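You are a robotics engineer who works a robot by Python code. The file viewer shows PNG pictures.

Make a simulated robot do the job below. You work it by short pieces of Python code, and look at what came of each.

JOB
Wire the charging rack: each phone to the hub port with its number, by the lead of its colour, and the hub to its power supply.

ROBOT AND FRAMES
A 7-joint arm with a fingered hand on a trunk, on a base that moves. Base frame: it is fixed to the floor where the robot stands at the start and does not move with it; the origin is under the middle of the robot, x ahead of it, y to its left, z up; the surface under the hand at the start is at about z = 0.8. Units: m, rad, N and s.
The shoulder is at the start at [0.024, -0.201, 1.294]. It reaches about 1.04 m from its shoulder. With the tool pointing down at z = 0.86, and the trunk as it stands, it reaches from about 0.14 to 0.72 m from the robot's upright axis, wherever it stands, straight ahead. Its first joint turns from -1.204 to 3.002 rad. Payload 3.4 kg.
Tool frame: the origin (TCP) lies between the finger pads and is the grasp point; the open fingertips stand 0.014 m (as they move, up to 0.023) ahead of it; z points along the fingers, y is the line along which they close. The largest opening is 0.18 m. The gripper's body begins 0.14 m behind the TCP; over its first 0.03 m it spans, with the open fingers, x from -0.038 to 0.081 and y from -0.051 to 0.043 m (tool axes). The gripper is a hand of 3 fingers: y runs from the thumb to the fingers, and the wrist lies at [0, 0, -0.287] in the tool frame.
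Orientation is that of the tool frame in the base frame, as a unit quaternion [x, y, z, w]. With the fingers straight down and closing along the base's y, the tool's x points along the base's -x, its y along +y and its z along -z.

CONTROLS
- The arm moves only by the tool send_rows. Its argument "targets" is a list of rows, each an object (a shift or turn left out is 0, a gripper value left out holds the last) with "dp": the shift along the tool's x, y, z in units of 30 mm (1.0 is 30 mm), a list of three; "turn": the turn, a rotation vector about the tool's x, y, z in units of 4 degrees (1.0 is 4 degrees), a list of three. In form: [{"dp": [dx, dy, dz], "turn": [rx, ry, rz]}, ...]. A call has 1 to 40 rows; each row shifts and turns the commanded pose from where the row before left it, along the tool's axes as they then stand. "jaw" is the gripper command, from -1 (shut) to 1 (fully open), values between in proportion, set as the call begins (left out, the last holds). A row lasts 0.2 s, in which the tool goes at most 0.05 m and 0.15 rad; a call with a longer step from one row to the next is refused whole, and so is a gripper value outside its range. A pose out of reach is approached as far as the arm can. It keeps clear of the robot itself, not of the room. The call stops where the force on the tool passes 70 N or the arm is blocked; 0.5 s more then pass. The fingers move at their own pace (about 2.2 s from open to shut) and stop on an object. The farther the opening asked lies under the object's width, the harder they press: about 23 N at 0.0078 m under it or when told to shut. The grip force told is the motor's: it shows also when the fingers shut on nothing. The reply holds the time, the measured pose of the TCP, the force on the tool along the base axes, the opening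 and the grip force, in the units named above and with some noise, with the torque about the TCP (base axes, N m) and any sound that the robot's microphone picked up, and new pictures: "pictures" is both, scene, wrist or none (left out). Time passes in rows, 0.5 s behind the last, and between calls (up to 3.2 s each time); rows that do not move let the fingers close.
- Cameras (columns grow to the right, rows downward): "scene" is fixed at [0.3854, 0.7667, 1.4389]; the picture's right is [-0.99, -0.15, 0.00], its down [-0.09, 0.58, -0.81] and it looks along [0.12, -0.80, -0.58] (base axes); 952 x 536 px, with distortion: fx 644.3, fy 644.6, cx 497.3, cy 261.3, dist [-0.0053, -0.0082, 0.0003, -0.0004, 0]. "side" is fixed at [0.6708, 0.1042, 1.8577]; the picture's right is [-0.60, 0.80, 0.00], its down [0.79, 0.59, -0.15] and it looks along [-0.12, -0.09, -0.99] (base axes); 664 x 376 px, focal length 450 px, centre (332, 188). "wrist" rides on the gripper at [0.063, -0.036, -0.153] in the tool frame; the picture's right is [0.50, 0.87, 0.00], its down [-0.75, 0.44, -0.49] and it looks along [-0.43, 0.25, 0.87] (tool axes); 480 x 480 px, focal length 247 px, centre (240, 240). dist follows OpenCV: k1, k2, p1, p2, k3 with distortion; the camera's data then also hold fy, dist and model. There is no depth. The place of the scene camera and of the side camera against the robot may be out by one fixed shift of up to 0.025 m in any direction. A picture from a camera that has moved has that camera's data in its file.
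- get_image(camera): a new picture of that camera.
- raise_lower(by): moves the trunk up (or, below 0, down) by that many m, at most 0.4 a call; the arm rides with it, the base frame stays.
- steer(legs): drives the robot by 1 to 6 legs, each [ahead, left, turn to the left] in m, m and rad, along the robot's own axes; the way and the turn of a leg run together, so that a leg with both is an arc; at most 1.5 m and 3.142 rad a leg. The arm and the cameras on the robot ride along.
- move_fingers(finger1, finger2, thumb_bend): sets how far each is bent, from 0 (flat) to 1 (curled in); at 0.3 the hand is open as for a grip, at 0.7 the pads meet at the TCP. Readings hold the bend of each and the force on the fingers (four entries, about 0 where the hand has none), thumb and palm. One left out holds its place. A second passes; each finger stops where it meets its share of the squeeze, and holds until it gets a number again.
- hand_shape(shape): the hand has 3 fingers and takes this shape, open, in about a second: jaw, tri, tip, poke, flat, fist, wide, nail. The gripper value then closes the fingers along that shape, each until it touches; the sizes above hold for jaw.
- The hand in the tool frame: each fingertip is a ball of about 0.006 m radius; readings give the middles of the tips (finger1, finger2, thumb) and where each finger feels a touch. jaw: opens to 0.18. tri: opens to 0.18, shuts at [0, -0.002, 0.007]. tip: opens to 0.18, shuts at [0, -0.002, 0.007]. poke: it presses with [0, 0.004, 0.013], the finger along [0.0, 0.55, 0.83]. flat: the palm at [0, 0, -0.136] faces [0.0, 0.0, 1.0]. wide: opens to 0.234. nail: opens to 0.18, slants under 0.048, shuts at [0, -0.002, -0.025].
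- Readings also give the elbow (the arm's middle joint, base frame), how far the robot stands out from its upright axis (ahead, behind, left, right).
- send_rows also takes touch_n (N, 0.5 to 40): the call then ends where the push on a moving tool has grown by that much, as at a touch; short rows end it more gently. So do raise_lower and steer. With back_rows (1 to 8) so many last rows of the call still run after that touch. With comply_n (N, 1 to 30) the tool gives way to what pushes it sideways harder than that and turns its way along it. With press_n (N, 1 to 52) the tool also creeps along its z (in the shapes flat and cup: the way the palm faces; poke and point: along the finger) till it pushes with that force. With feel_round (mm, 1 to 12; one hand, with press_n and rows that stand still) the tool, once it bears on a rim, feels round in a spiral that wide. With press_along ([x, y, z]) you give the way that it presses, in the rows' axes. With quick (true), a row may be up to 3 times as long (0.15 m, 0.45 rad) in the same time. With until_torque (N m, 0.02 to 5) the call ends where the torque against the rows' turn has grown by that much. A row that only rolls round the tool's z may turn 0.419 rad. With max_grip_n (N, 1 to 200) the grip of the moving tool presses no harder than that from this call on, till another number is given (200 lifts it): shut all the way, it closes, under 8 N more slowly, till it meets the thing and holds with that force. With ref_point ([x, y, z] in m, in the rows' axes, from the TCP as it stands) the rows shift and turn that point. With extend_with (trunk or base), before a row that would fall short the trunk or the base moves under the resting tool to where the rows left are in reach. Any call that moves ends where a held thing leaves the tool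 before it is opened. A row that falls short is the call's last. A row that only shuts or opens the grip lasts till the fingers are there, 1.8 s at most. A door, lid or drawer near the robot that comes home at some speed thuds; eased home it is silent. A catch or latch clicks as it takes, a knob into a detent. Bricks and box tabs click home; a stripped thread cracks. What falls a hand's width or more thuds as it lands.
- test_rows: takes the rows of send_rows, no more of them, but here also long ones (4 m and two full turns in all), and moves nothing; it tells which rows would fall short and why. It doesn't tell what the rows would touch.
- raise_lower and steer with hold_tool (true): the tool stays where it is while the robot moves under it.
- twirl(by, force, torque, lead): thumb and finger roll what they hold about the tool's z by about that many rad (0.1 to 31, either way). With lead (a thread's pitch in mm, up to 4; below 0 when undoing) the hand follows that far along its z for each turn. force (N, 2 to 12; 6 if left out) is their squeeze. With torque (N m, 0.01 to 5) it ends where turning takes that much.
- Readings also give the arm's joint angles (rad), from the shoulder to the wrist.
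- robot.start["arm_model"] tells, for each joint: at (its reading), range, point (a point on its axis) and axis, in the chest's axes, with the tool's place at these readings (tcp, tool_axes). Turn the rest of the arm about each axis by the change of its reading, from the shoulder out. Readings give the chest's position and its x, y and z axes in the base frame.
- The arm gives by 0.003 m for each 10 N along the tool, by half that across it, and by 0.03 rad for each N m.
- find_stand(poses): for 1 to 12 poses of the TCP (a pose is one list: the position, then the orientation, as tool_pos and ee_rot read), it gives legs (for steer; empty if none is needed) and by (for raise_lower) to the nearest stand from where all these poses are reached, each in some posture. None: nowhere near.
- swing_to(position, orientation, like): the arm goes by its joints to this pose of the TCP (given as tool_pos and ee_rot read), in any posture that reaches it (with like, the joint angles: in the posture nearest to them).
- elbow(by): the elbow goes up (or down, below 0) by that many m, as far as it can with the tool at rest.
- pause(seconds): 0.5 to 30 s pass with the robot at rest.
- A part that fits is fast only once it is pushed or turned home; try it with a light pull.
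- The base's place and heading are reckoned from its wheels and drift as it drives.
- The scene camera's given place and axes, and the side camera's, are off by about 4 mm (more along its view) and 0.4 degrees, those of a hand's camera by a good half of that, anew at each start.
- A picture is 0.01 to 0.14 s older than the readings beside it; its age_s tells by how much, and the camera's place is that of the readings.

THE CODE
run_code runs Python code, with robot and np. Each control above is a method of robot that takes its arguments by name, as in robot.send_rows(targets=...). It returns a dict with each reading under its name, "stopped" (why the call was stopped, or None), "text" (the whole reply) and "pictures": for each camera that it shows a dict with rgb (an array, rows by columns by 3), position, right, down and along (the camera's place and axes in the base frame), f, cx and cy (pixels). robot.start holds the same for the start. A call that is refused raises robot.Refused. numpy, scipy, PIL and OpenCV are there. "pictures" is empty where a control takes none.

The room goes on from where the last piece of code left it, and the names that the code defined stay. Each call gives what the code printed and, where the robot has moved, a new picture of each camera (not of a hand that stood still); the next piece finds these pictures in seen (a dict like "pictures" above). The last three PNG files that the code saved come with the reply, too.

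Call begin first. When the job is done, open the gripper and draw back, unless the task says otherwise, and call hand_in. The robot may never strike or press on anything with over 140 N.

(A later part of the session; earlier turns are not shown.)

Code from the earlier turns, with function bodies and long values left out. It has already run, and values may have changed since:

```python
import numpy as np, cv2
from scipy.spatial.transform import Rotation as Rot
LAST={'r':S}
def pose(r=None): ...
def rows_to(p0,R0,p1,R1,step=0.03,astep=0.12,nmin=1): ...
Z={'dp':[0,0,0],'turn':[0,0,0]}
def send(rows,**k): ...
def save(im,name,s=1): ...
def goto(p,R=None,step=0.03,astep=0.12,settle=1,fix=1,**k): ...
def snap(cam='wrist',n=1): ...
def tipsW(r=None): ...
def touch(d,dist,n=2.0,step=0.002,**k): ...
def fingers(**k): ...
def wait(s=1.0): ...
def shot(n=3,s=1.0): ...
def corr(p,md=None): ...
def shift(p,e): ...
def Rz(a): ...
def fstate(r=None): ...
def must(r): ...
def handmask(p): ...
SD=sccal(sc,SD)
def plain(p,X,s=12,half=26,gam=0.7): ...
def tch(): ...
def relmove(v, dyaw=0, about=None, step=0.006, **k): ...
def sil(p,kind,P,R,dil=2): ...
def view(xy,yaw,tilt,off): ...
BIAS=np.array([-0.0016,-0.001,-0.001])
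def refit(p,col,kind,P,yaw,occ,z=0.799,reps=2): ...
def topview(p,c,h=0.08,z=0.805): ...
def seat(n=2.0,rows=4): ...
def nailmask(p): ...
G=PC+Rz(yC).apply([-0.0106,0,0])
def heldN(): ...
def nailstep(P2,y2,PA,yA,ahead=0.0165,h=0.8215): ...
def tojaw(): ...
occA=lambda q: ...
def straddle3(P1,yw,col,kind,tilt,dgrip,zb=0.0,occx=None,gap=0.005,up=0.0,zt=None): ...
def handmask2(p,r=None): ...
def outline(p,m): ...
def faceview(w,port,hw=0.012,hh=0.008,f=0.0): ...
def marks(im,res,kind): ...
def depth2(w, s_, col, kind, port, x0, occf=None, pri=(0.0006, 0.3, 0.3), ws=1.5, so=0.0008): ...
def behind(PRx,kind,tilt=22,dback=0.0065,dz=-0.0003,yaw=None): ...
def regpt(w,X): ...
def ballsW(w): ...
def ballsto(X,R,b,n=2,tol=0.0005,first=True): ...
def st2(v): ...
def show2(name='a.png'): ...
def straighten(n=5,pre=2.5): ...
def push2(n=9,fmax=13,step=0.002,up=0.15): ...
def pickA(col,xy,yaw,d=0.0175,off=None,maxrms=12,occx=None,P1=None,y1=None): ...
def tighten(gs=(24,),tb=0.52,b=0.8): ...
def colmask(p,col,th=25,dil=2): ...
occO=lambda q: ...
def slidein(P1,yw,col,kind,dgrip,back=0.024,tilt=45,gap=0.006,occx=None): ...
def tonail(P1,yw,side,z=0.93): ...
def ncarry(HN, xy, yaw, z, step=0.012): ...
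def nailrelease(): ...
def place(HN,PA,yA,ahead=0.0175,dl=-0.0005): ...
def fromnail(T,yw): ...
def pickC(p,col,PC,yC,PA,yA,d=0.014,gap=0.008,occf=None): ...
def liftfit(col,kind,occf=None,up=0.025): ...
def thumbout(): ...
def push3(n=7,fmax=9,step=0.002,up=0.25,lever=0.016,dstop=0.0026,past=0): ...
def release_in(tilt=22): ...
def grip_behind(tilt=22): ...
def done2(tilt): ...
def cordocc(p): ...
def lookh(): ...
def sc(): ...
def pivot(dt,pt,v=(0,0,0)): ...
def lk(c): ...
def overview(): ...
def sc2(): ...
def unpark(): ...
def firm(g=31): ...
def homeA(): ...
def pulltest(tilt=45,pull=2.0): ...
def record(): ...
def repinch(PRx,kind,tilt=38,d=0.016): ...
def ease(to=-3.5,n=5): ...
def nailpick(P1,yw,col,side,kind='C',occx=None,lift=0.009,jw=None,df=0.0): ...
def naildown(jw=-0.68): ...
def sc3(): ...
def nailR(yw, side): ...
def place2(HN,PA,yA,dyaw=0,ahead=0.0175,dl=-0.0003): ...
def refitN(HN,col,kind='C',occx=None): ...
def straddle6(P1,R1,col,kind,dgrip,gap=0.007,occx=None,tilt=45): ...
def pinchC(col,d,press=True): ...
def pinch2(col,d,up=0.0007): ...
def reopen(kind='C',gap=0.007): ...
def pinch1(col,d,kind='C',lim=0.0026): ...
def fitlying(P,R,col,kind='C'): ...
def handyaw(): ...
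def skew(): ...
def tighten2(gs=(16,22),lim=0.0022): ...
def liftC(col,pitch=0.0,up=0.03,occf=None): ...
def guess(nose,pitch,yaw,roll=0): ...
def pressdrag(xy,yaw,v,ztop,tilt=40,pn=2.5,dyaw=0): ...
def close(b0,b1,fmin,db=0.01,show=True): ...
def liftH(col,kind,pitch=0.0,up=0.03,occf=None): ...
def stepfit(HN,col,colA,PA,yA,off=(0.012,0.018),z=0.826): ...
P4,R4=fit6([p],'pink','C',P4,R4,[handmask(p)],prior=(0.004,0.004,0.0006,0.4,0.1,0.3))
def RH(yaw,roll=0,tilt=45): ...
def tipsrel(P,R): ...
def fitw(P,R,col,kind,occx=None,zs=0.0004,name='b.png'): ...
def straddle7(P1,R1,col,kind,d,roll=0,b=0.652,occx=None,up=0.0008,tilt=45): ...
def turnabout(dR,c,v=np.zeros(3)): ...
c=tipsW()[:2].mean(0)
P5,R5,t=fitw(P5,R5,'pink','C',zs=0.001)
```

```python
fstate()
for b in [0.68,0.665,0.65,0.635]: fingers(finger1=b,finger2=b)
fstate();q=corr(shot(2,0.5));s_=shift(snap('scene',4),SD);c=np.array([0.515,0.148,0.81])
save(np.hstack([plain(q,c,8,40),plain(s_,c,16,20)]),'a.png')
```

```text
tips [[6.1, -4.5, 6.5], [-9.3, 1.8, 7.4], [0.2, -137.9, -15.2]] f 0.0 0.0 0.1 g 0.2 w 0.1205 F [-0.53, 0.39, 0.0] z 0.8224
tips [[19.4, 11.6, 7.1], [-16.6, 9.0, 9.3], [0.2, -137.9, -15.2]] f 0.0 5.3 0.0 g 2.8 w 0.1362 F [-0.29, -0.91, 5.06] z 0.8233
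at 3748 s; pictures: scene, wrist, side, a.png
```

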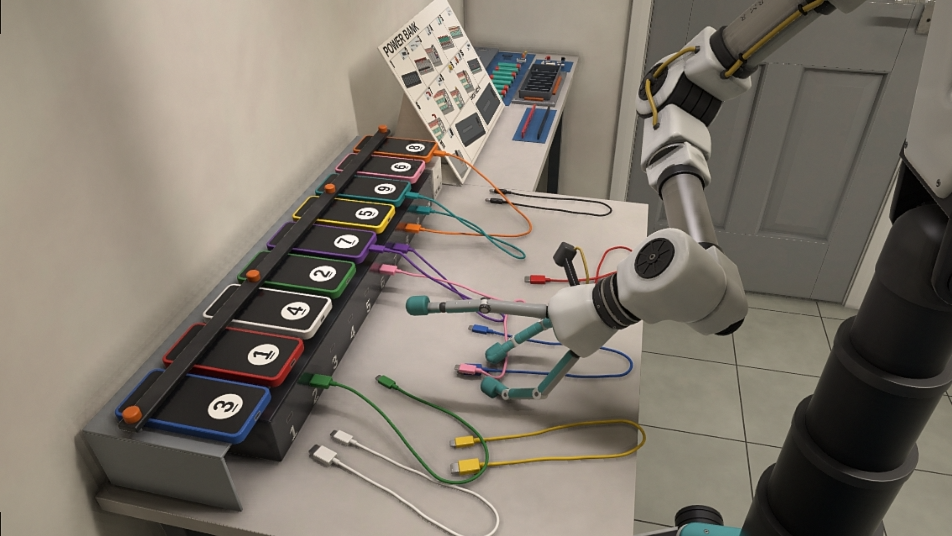

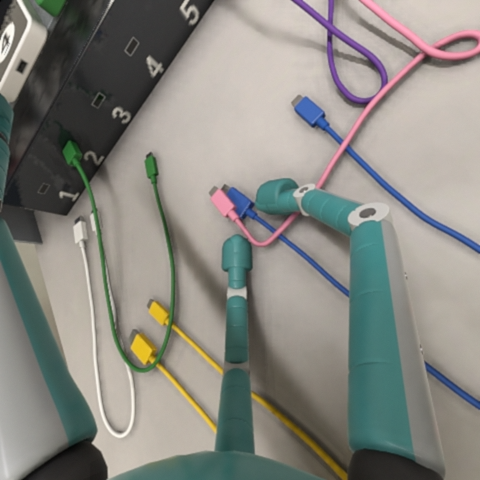

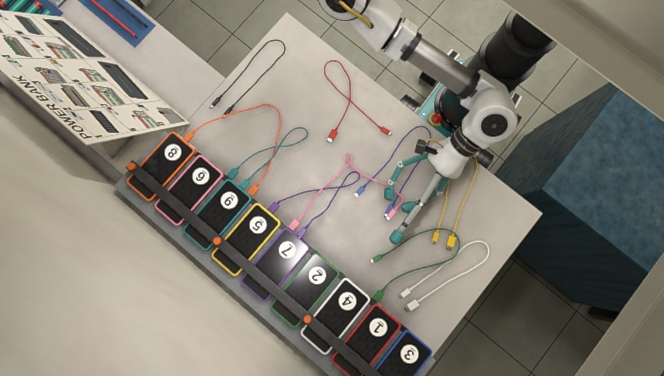

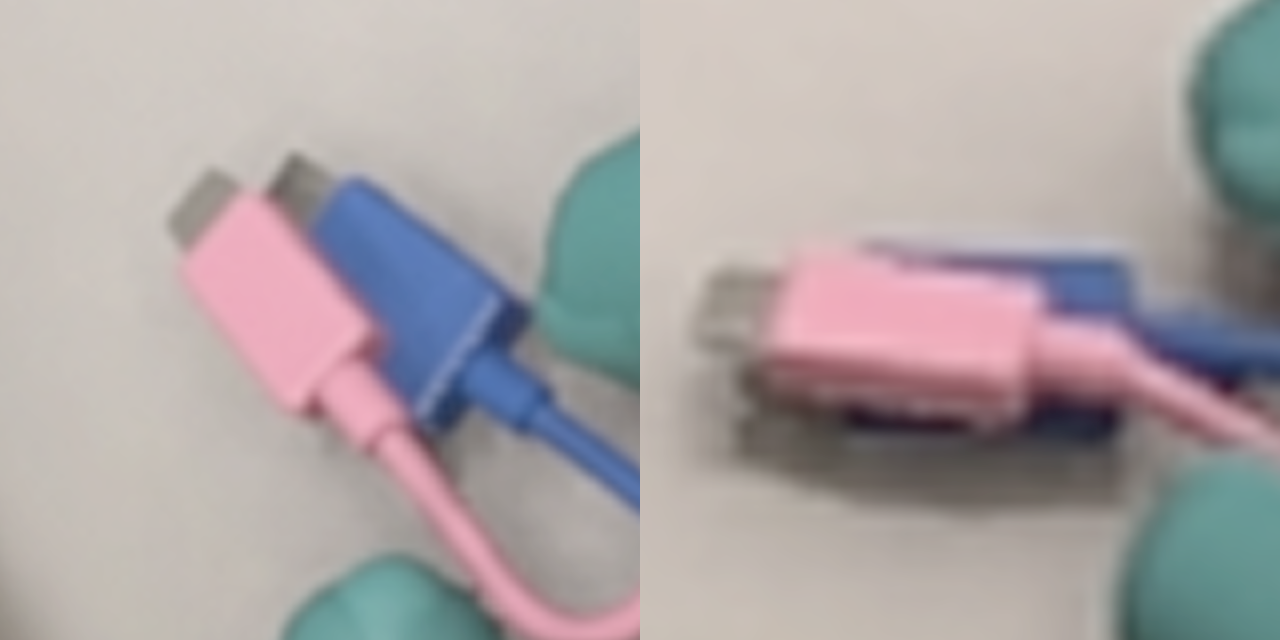

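```python
P,R=pose();goto(P+[0,0,0.008],R,fix=0,step=0.004);P,R=pose();goto(P+[0,0,0.025],R,fix=0,step=0.01)
p=view((0.515,0.15),0,45,(-0.05,0.055,0.06));s_=shift(snap('scene',5),SD)
save(np.hstack([topview(p,np.array([0.51,0.148]),0.06,0.8122),topview(p,np.array([0.51,0.148]),0.06,0.8067),plain(s_,np.array([0.51,0.148,0.808]),16,20)]),'a.png')
```

```text
at 3753 s; pictures: scene, wrist, side, a.png
```

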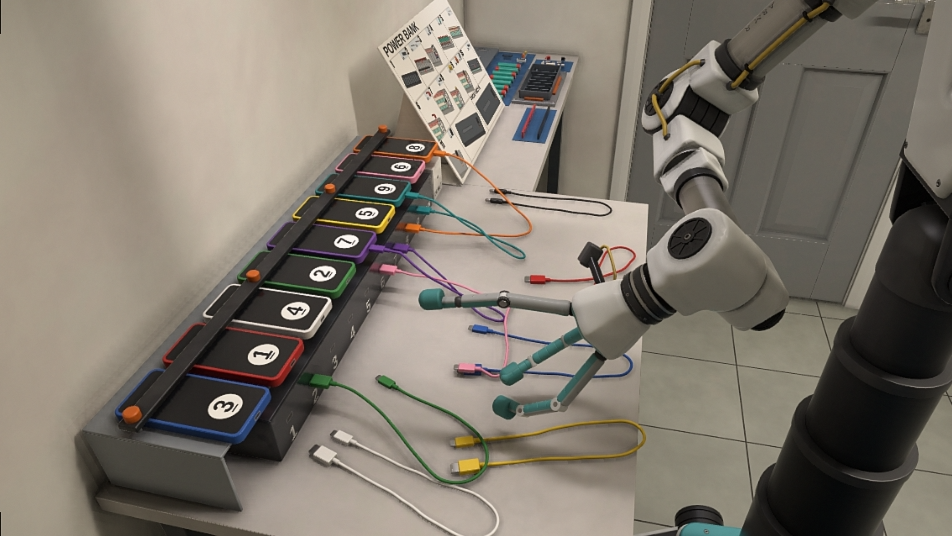

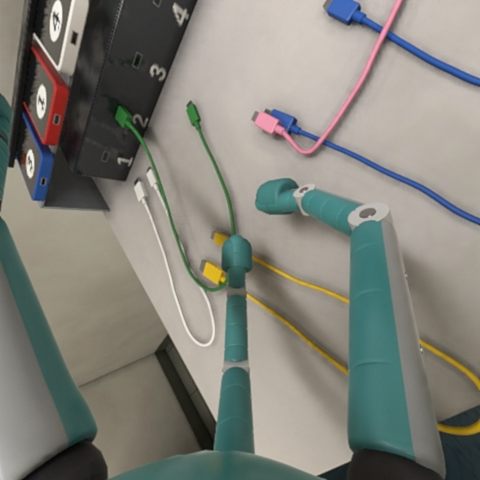

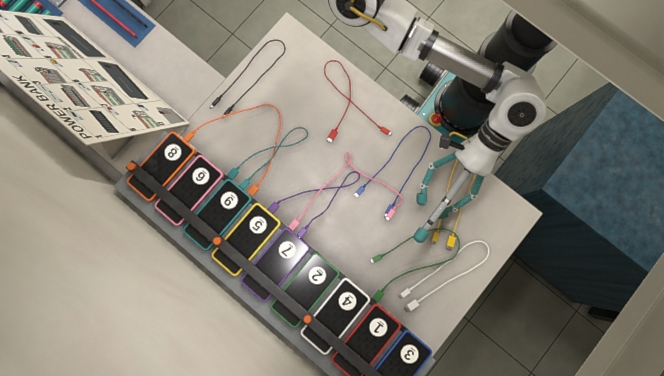

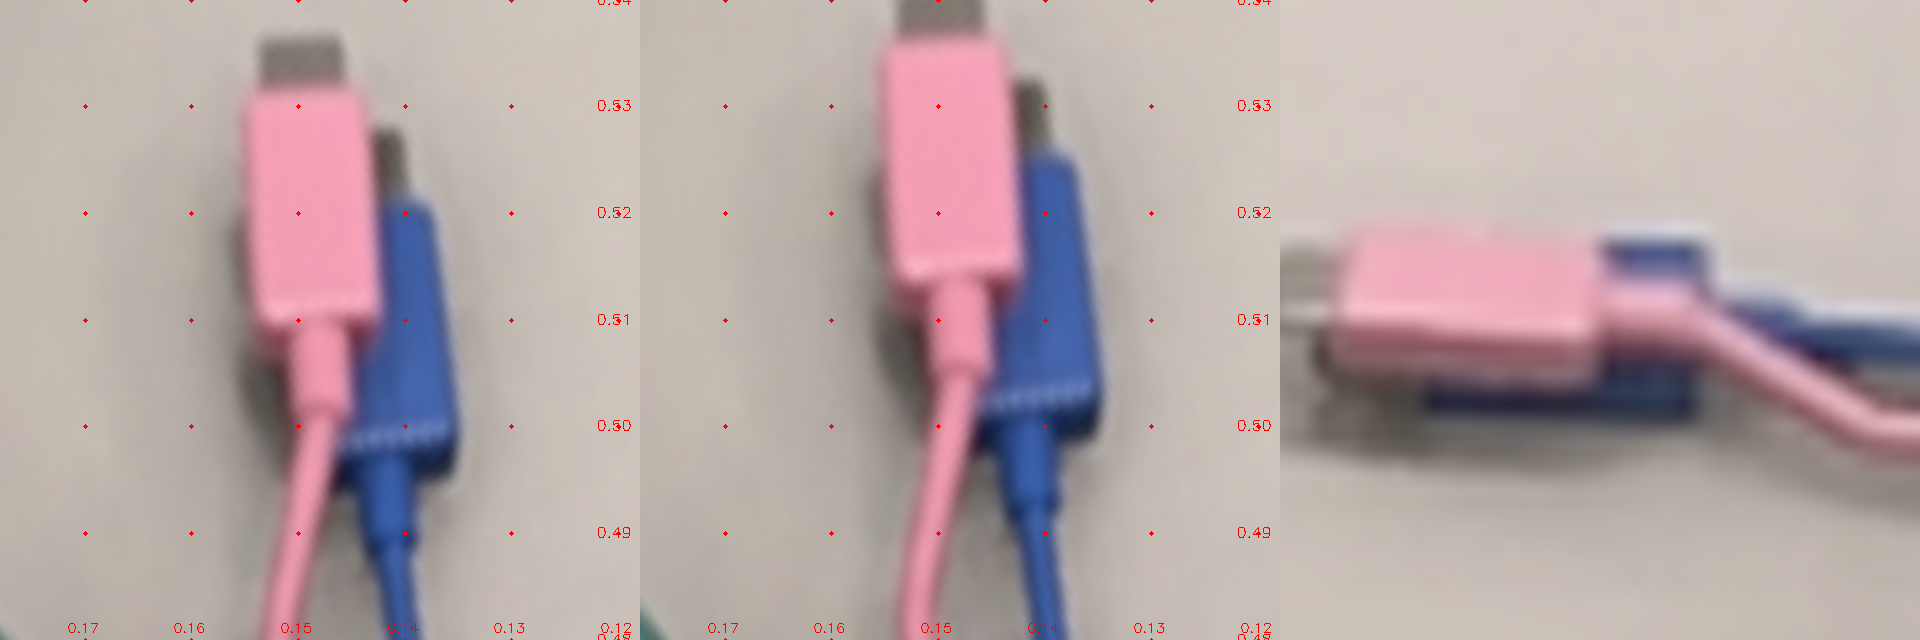

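```python
PC,yC=refit(p,'pink','C',np.array([0.5318,0.1495,0.8088]),np.radians(4.5),handmask(p),z=0.8066)
PA,yA=refit(p,'blue','A',np.array([0.525,0.1445,0.8025]),np.radians(7),np.maximum(handmask(p),sil(p,'C',PC,Rz(yC),2)))
def tipsto(G,R,b,**k):
    r=6+(0.7-b)*225;bt=np.array([0,r*0.5e-3,0.007])+BIAS*0.6
    return must(goto(np.array(G)-R.apply(bt)+[0,0,R.apply(BIAS*0.6)[2]],R,**k))
R=RH(np.degrees(yC));send([Z],max_grip_n=24);fingers(finger1=0.652,finger2=0.652)
G=PC+Rz(yC).apply([-0.014,0,0]);tipsto([G[0],G[1],0.835],R,0.652,fix=0,step=0.012);tipsto([G[0],G[1],0.8122],R,0.652,fix=1,step=0.004,touch_n=2)
P5,R5,t=fitw(PC,Rz(yC),'pink','C',name='a.png');fstate()
```

```text
refit pink C [0.5322 0.149 ] 1.0 rms 9.2
refit blue A [0.5257 0.1445] 6.8 rms 5.1
STOPPED: stopped in row 7: the force on the tool changed by as much as was asked; the commanded pose now lies on the row's line, as far along as the tool got
Traceback (most recent call last):
  File "code358", line 7, in <module>
    G=PC+Rz(yC).apply([-0.014,0,0]);tipsto([G[0],G[1],0.835],R,0.652,fix=0,step=0.012);tipsto([G[0],G[1],0.8122],R,0.652,fix=1,step=0.004,touch_n=2)
                                                                                       ~~~~~~^^^^^^^^^^^^^^^^^^^^^^^^^^^^^^^^^^^^^^^^^^^^^^^^^^^^^^^
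  File "code358", line 5, in tipsto
    return must(goto(np.array(G)-R.apply(bt)+[0,0,R.apply(BIAS*0.6)[2]],R,**k))
  File "code37", line 4, in must
    if r['stopped']: raise Bad(r['stopped'])
                     ^^^^^^^^^^^^^^^^^^^^^^^
Bad: stopped in row 7: the force on the tool changed by as much as was asked; the commanded pose now lies on the row's line, as far along as the tool got
at 3759 s; pictures: scene, wrist, side
```

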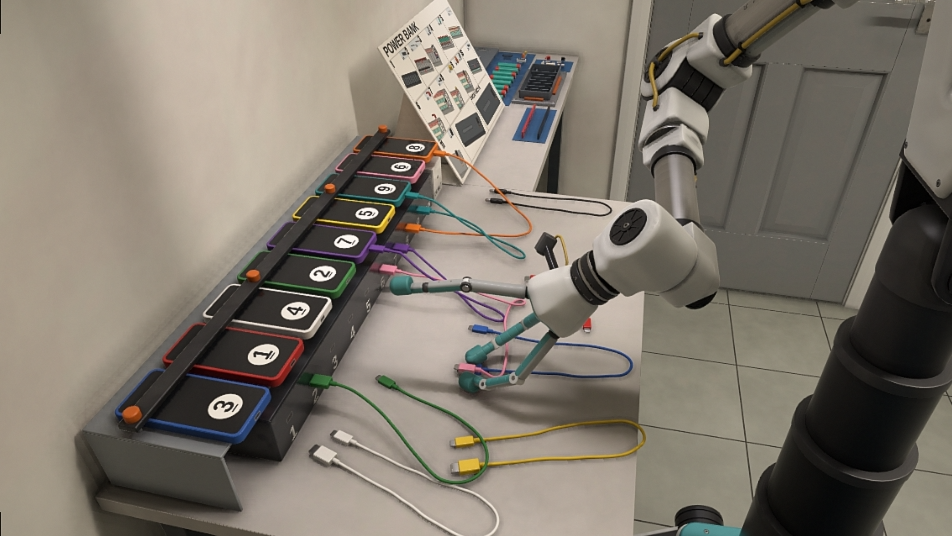

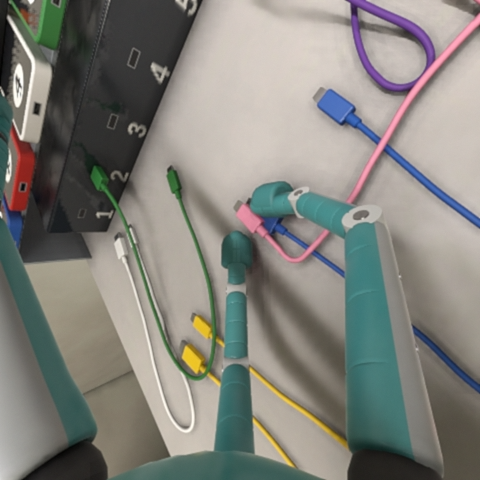

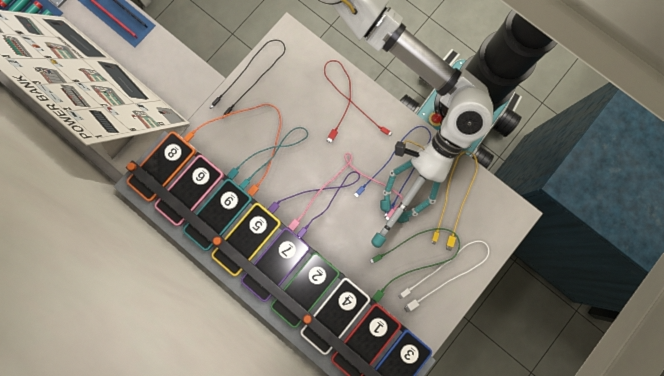

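```python
fstate();P5,R5,t=fitw(PC,Rz(yC),'pink','C',name='a.png');print(LAST['r'].get('touch'))
```

```text
tips [[15.0, 9.1, 7.1], [-15.7, 8.8, 8.4], [0.2, -137.9, -15.2]] f 4.2 0.1 0.0 g 2.0 w 0.1339 F [1.8, -0.1, 4.1] z 0.8275
pose [0.5319 0.148  0.8094] yaw,pitch(down),roll [-1.7 -0.8 -0.6] rms 6.1
tips in plug frame [[-14.4, -13.2, 7.8], [-14.6, 17.5, 7.4]] tip z [0.8162 0.8155]
[[0.0124, 0.012, 0.0156], None, None]
at 3759 s; pictures: scene, wrist, side, a.png
```

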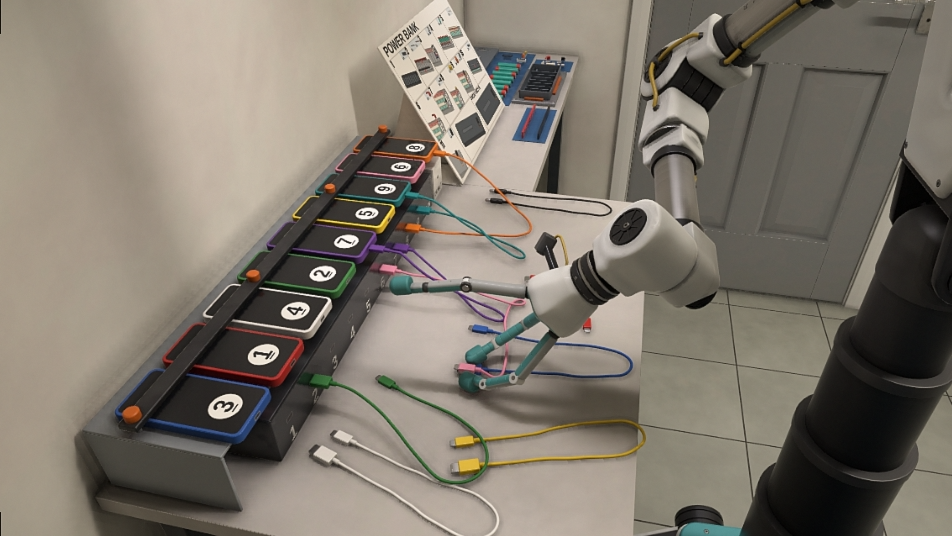

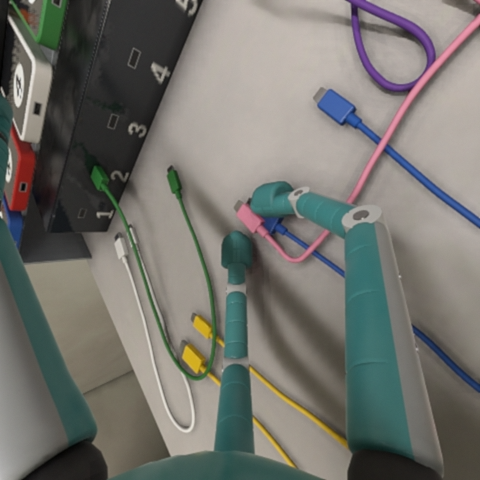

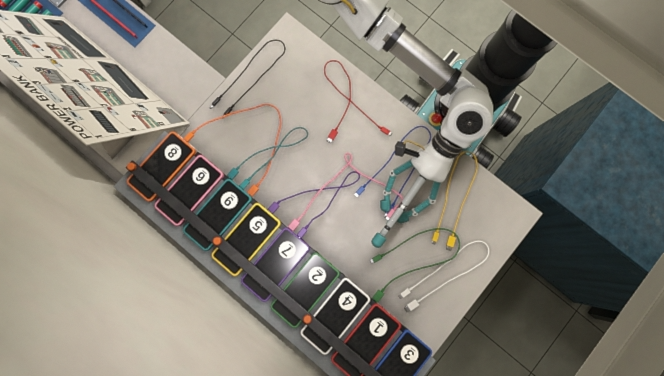

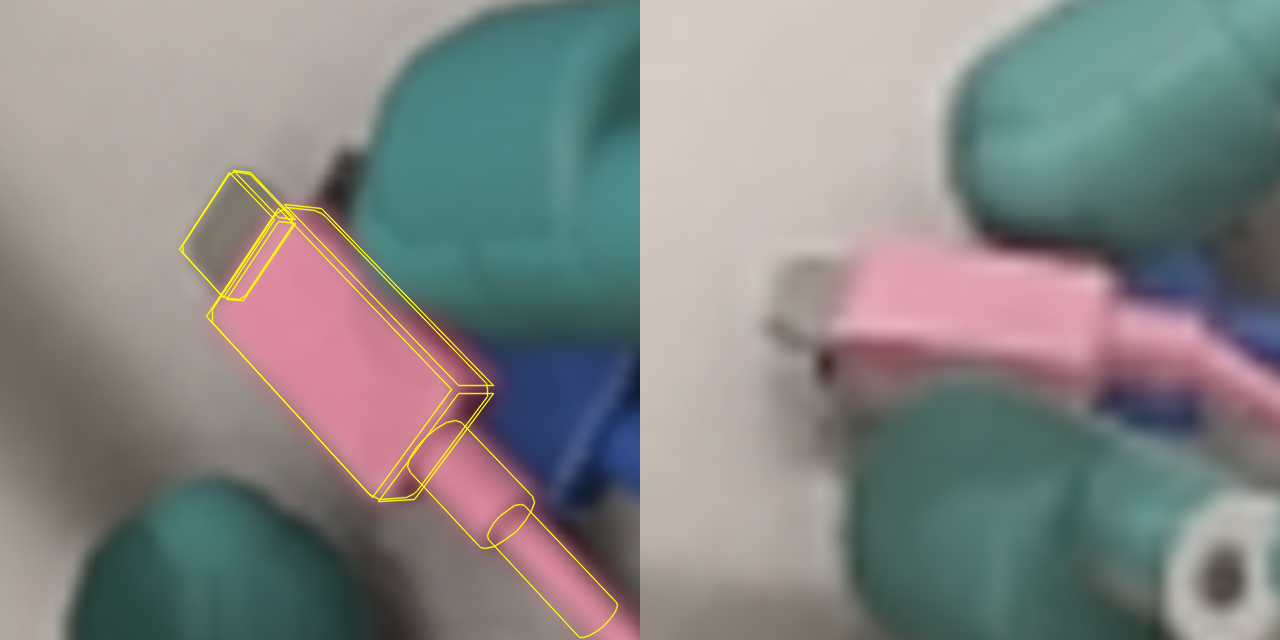

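```python
P,R=pose();goto(P+[0.002,0,0.012],R,fix=0,step=0.004)
R=RH(5);tipsto([0.552,0.1485,0.83],R,0.695,fix=0,step=0.008);fingers(finger1=0.695,finger2=0.695);fingers(finger1=0.695,finger2=0.695)
tipsto([0.552,0.1485,0.8163],R,0.695,fix=1,step=0.004);wait(0.5);fstate();print(tipsW().round(4))
ims=[];c=np.array([0.52,0.146,0.81])
for v in [(-0.012,-0.001),(-0.008,-0.002)]:
    r=touch(np.r_[v,0],np.linalg.norm(v),n=2,step=0.002);print(r['stopped'],tipsW()[:2].round(4));ims.append(plain(shift(snap('scene',4),SD),c,12,27))
q=corr(shot(2,0.5));ims.append(plain(q,c,6,54))
save(np.hstack(ims),'a.png')
```

```text
tips [[8.1, 5.0, 7.0], [-7.6, 4.7, 8.6], [0.2, -137.9, -15.2]] f 0.1 0.0 0.0 g 0.1 w 0.1291 F [-0.16, 0.43, -0.31] z 0.8247
[[0.5511 0.1387 0.8162]
 [0.5511 0.1545 0.8153]
 [0.6354 0.1543 0.933 ]]
None [[0.5386 0.1382 0.8155]
 [0.5386 0.154  0.8146]]
None [[0.5294 0.1378 0.8177]
 [0.5294 0.1536 0.8168]]
at 3770 s; pictures: scene, wrist, side, a.png
```

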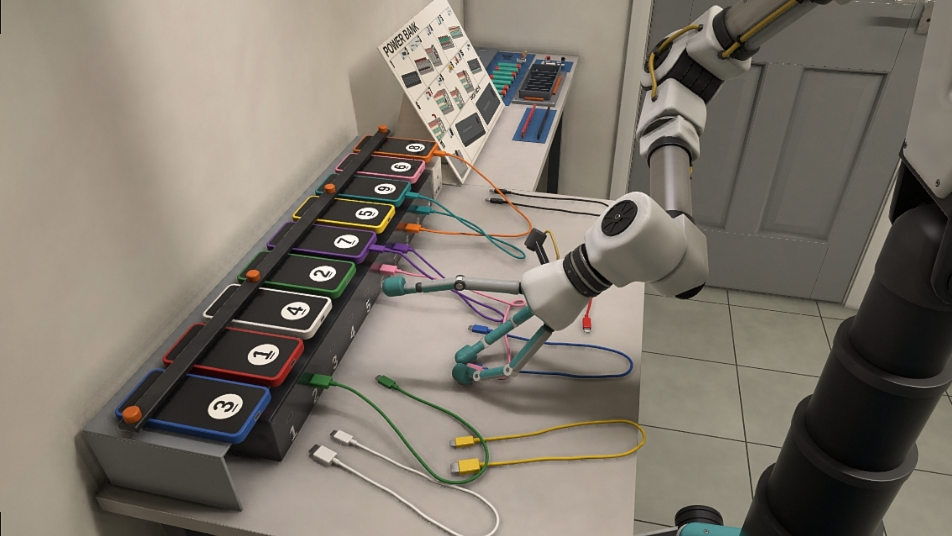

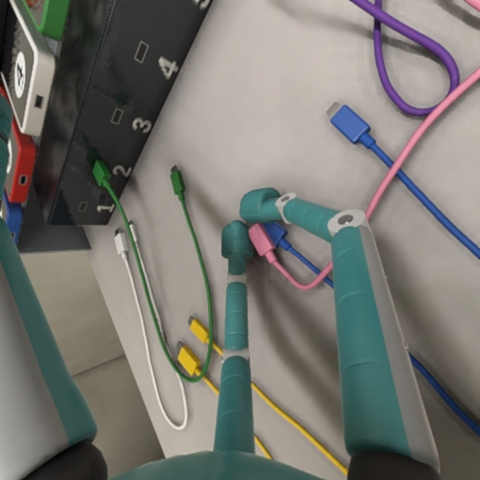

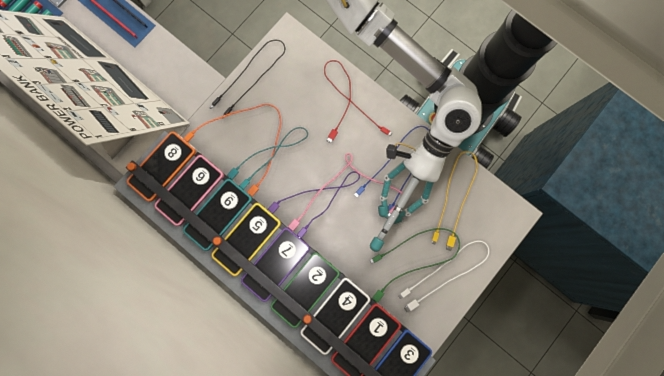

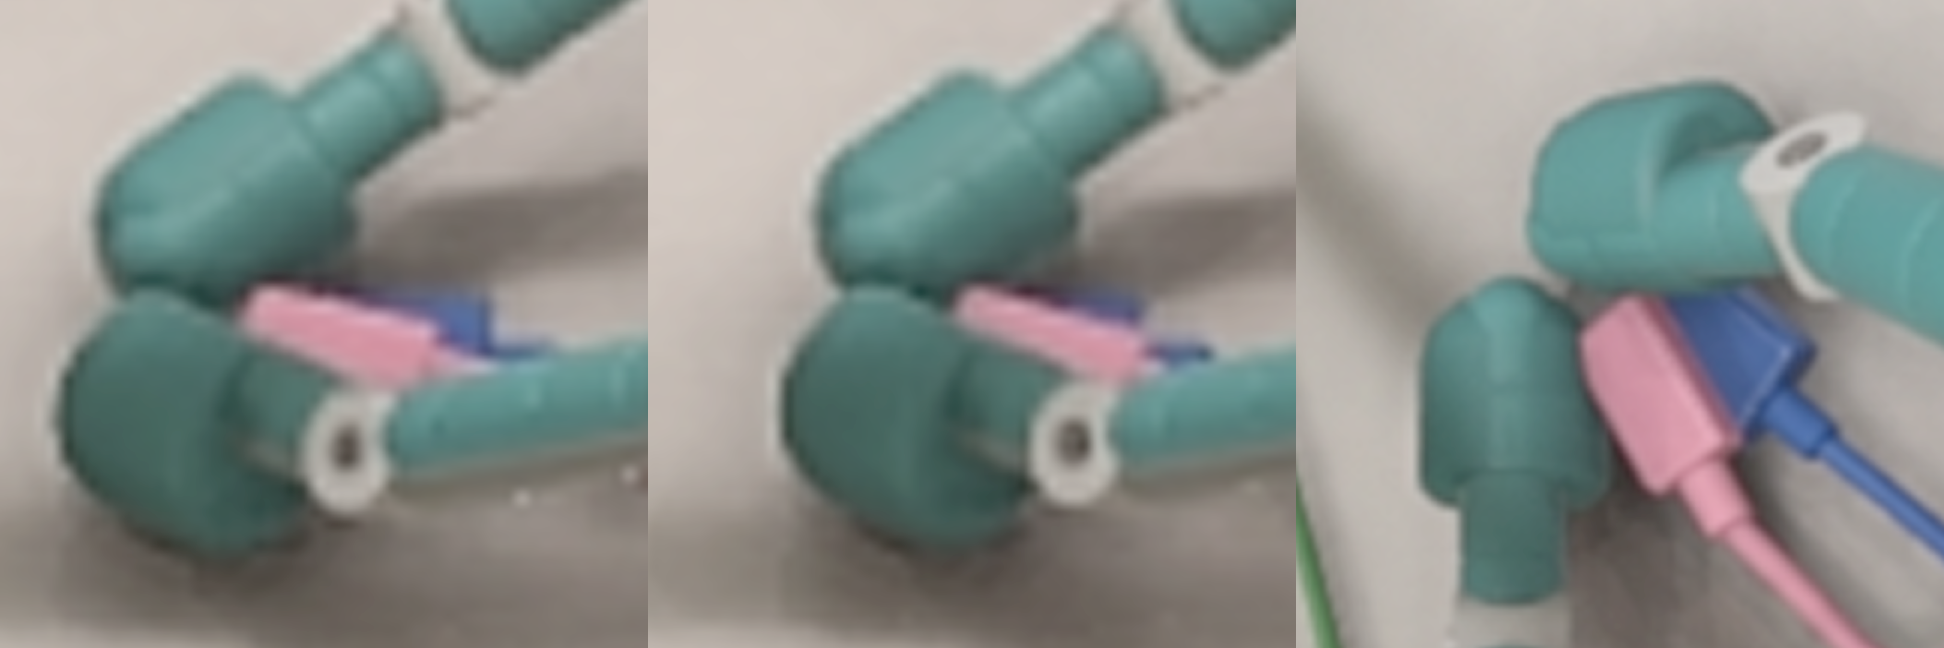

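```python
P,R=pose();goto(P+[0.008,0,0.004],R,fix=0,step=0.003);P,R=pose();goto(P+[0,0,0.025],R,fix=0,step=0.008)
fingers(finger1=0.635,finger2=0.635)
p=view((0.505,0.15),0,45,(-0.05,0.055,0.06));s_=shift(snap('scene',5),SD)
save(np.hstack([topview(p,np.array([0.50,0.148]),0.06,0.8067),plain(p,np.array([0.50,0.148,0.806]),10,32),plain(s_,np.array([0.50,0.148,0.808]),16,20)]),'a.png')
```

```text
at 3776 s; pictures: scene, wrist, side, a.png
```

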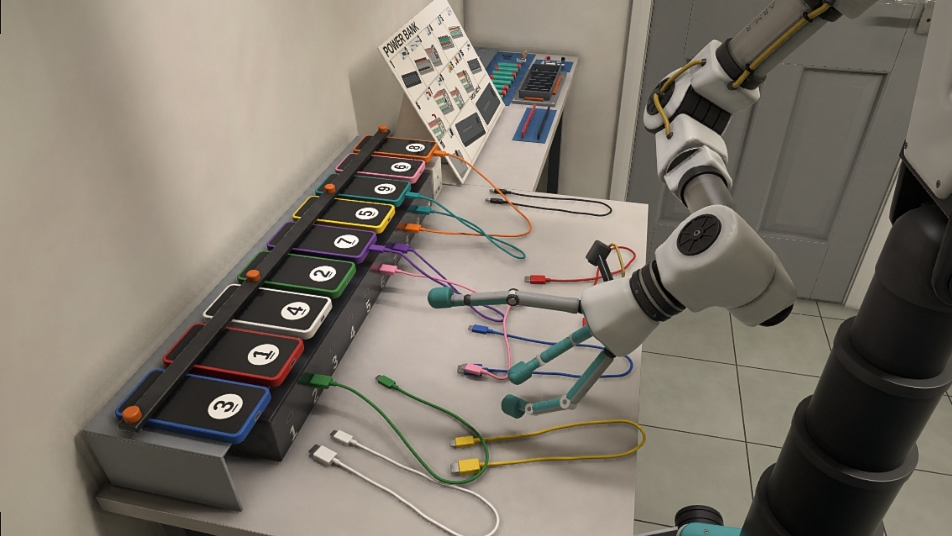

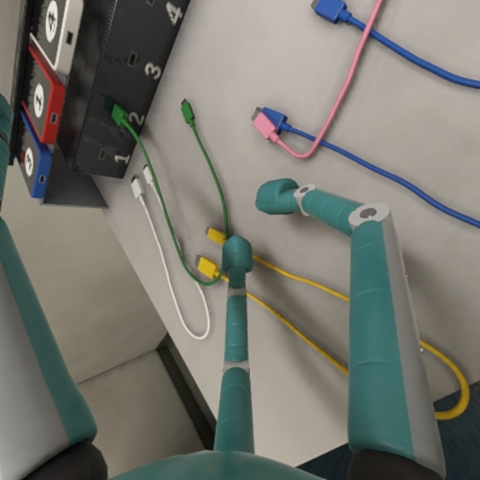

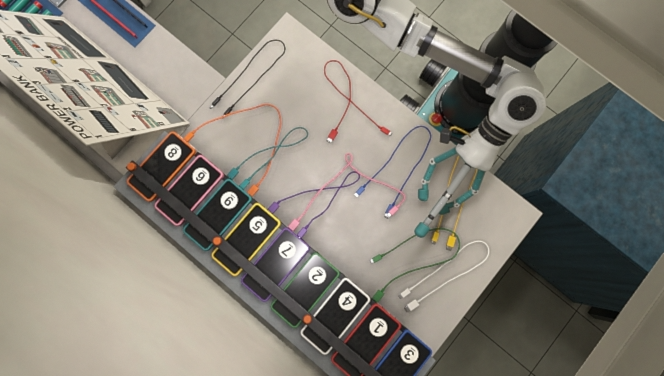

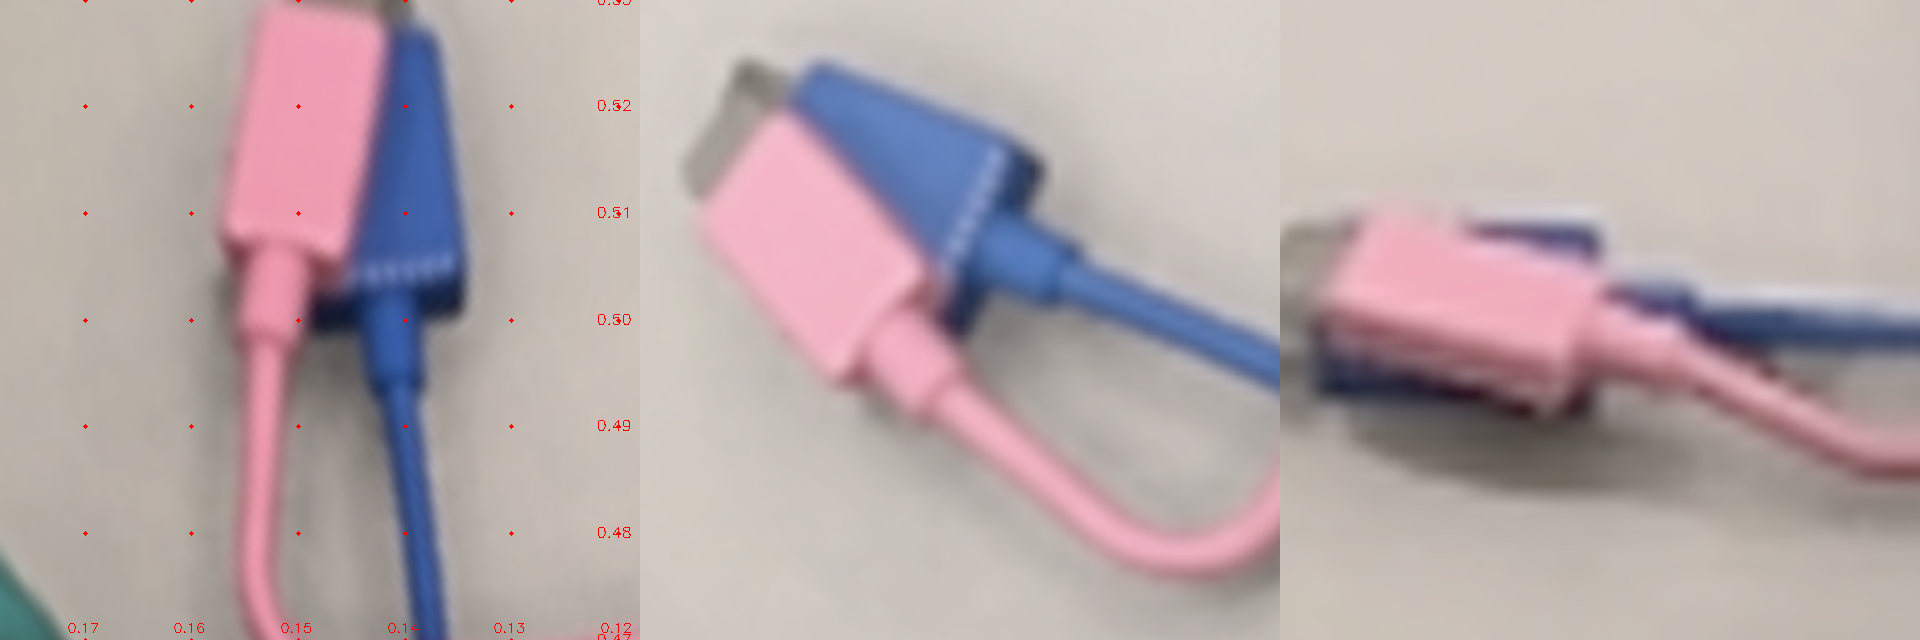

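```python
PC,yC=refit(p,'pink','C',np.array([0.5245,0.148,0.8088]),np.radians(-9),handmask(p),z=0.8066)
PA,yA=refit(p,'blue','A',np.array([0.527,0.1445,0.8025]),np.radians(7),np.maximum(handmask(p),sil(p,'C',PC,Rz(yC),2)))
R=RH(np.degrees(yC));fingers(finger1=0.66,finger2=0.66)
G=PC+Rz(yC).apply([-0.0135,0,0]);tipsto([G[0],G[1],0.835],R,0.66,fix=0,step=0.012);tipsto([G[0],G[1],0.821],R,0.66,fix=1,step=0.004)
r=touch([0,0,-1],0.009,n=1.0,step=0.001);wait(0.5);fstate()
P5,R5,t=fitw(PC,Rz(yC),'pink','C',name='a.png')
e=-t[:,1].mean();relmove(Rz(yC).apply([0,np.clip(e,-0.002,0.002),0.0003]))
close(0.672,0.70,1.8,db=0.007);tch();P5,R5,t=fitw(P5,R5,'pink','C')
```

```text
refit pink C [0.5249 0.1479] -9.2 rms 7.5
refit blue A [0.5274 0.1444] 7.1 rms 4.8
tips [[12.5, 8.8, 6.9], [-14.6, 7.1, 8.4], [0.2, -137.9, -15.2]] f 3.1 0.0 0.0 g 1.9 w 0.1331 F [0.85, -0.25, 2.51] z 0.8245
pose [0.5225 0.1489 0.8095] yaw,pitch(down),roll [-11.4  -1.6   1.4] rms 8.1
tips in plug frame [[-9.6, -16.1, 6.5], [-10.3, 12.8, 4.8]] tip z [0.8146 0.8135]
0.672 [[12.9, 7.3, 5.9], [-11.1, 6.5, 5.7]] [1.7, 0.6] [0.66, 0.68] [0.8157 0.8165]
0.679 [[14.9, 9.6, 5.1], [-7.2, 6.2, 8.8]] [3.9, 1.2] [0.65, 0.69] [0.8156 0.8155]
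0.686 [[10.2, 5.9, 6.9], [-9.0, 4.7, 7.2]] [0.1, 0.1] [0.68, 0.68] [0.8158 0.8165]
0.693 [[7.0, 3.1, 7.0], [-8.3, 3.5, 7.6]] [0.0, 0.0] [0.69, 0.69] [0.8178 0.8171]
0.7 [[6.2, 4.3, 6.9], [-5.7, 4.4, 6.9]] [0.0, 0.0] [0.7, 0.7] [0.817 0.817]
   touch [[nan, nan, nan], [nan, nan, nan]] below centre [nan nan] tip z [0.817 0.817]
pose [0.5122 0.152  0.8093] yaw,pitch(down),roll [-5.8  0.1 -1.4] rms 11.3
tips in plug frame [[1.2, -7.9, 8.4], [1.8, 3.9, 8.6]] tip z [0.817 0.817]
at 3792 s; pictures: scene, wrist, side, a.png, b.png
```

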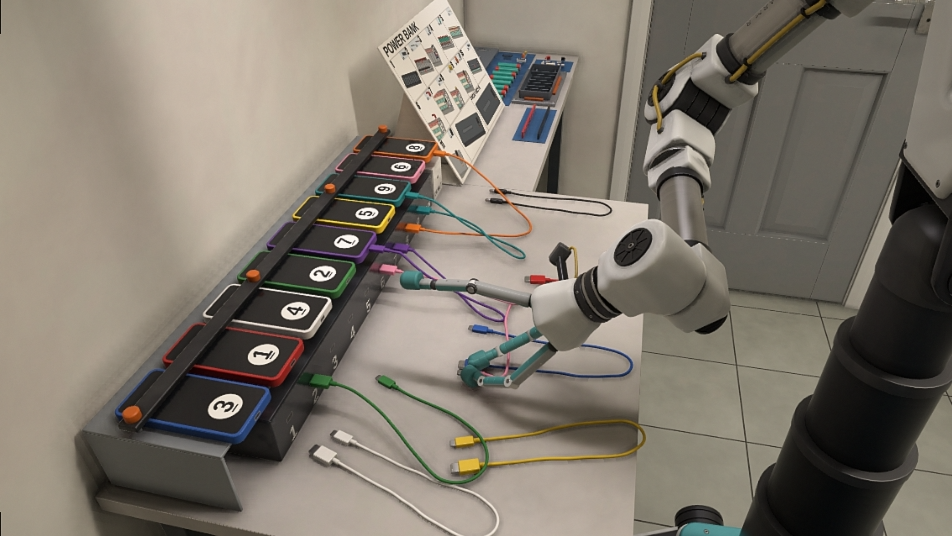

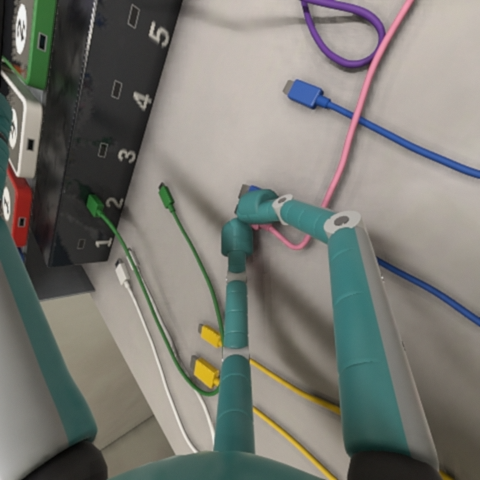

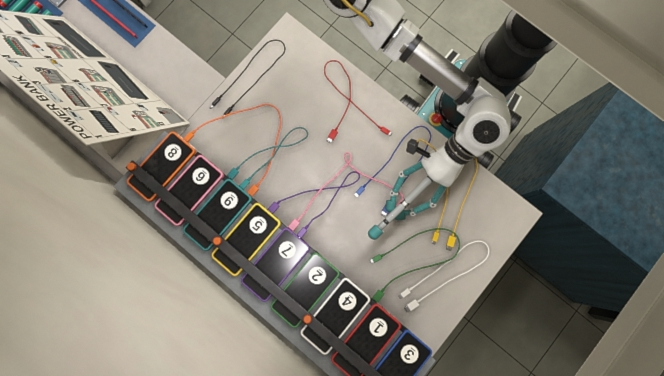

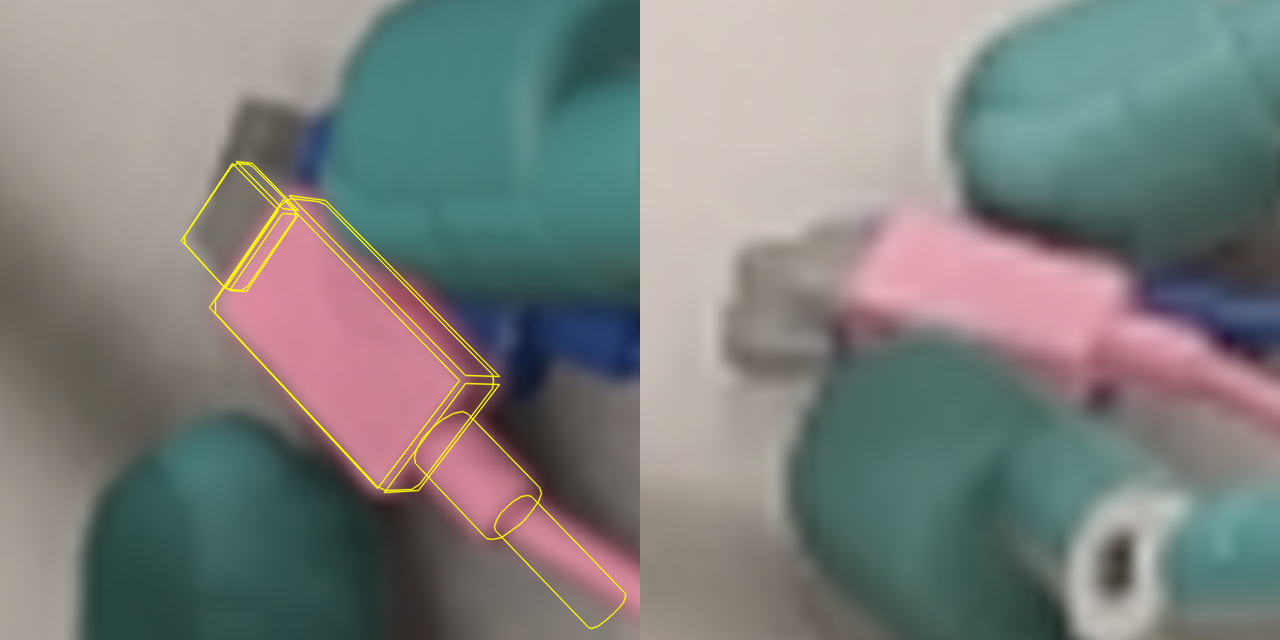

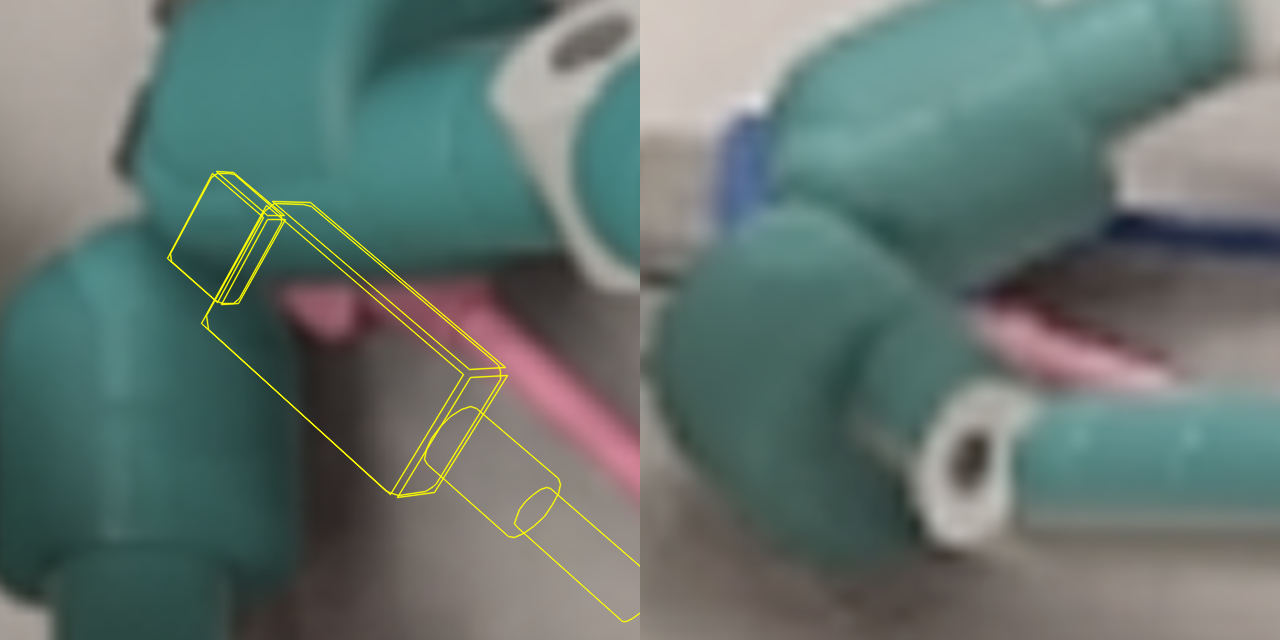

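```python
P,R=pose();goto(P+[0,0,0.025],R,fix=0,step=0.006)
fingers(finger1=0.635,finger2=0.635)
p=view((0.51,0.155),0,45,(-0.05,0.055,0.06));s_=shift(snap('scene',5),SD)
save(np.hstack([topview(p,np.array([0.505,0.15]),0.08,0.805),plain(p,np.array([0.505,0.15,0.806]),10,32),plain(s_,np.array([0.505,0.15,0.808]),16,20)]),'a.png')
```

```text
at 3797 s; pictures: scene, wrist, side, a.png
```

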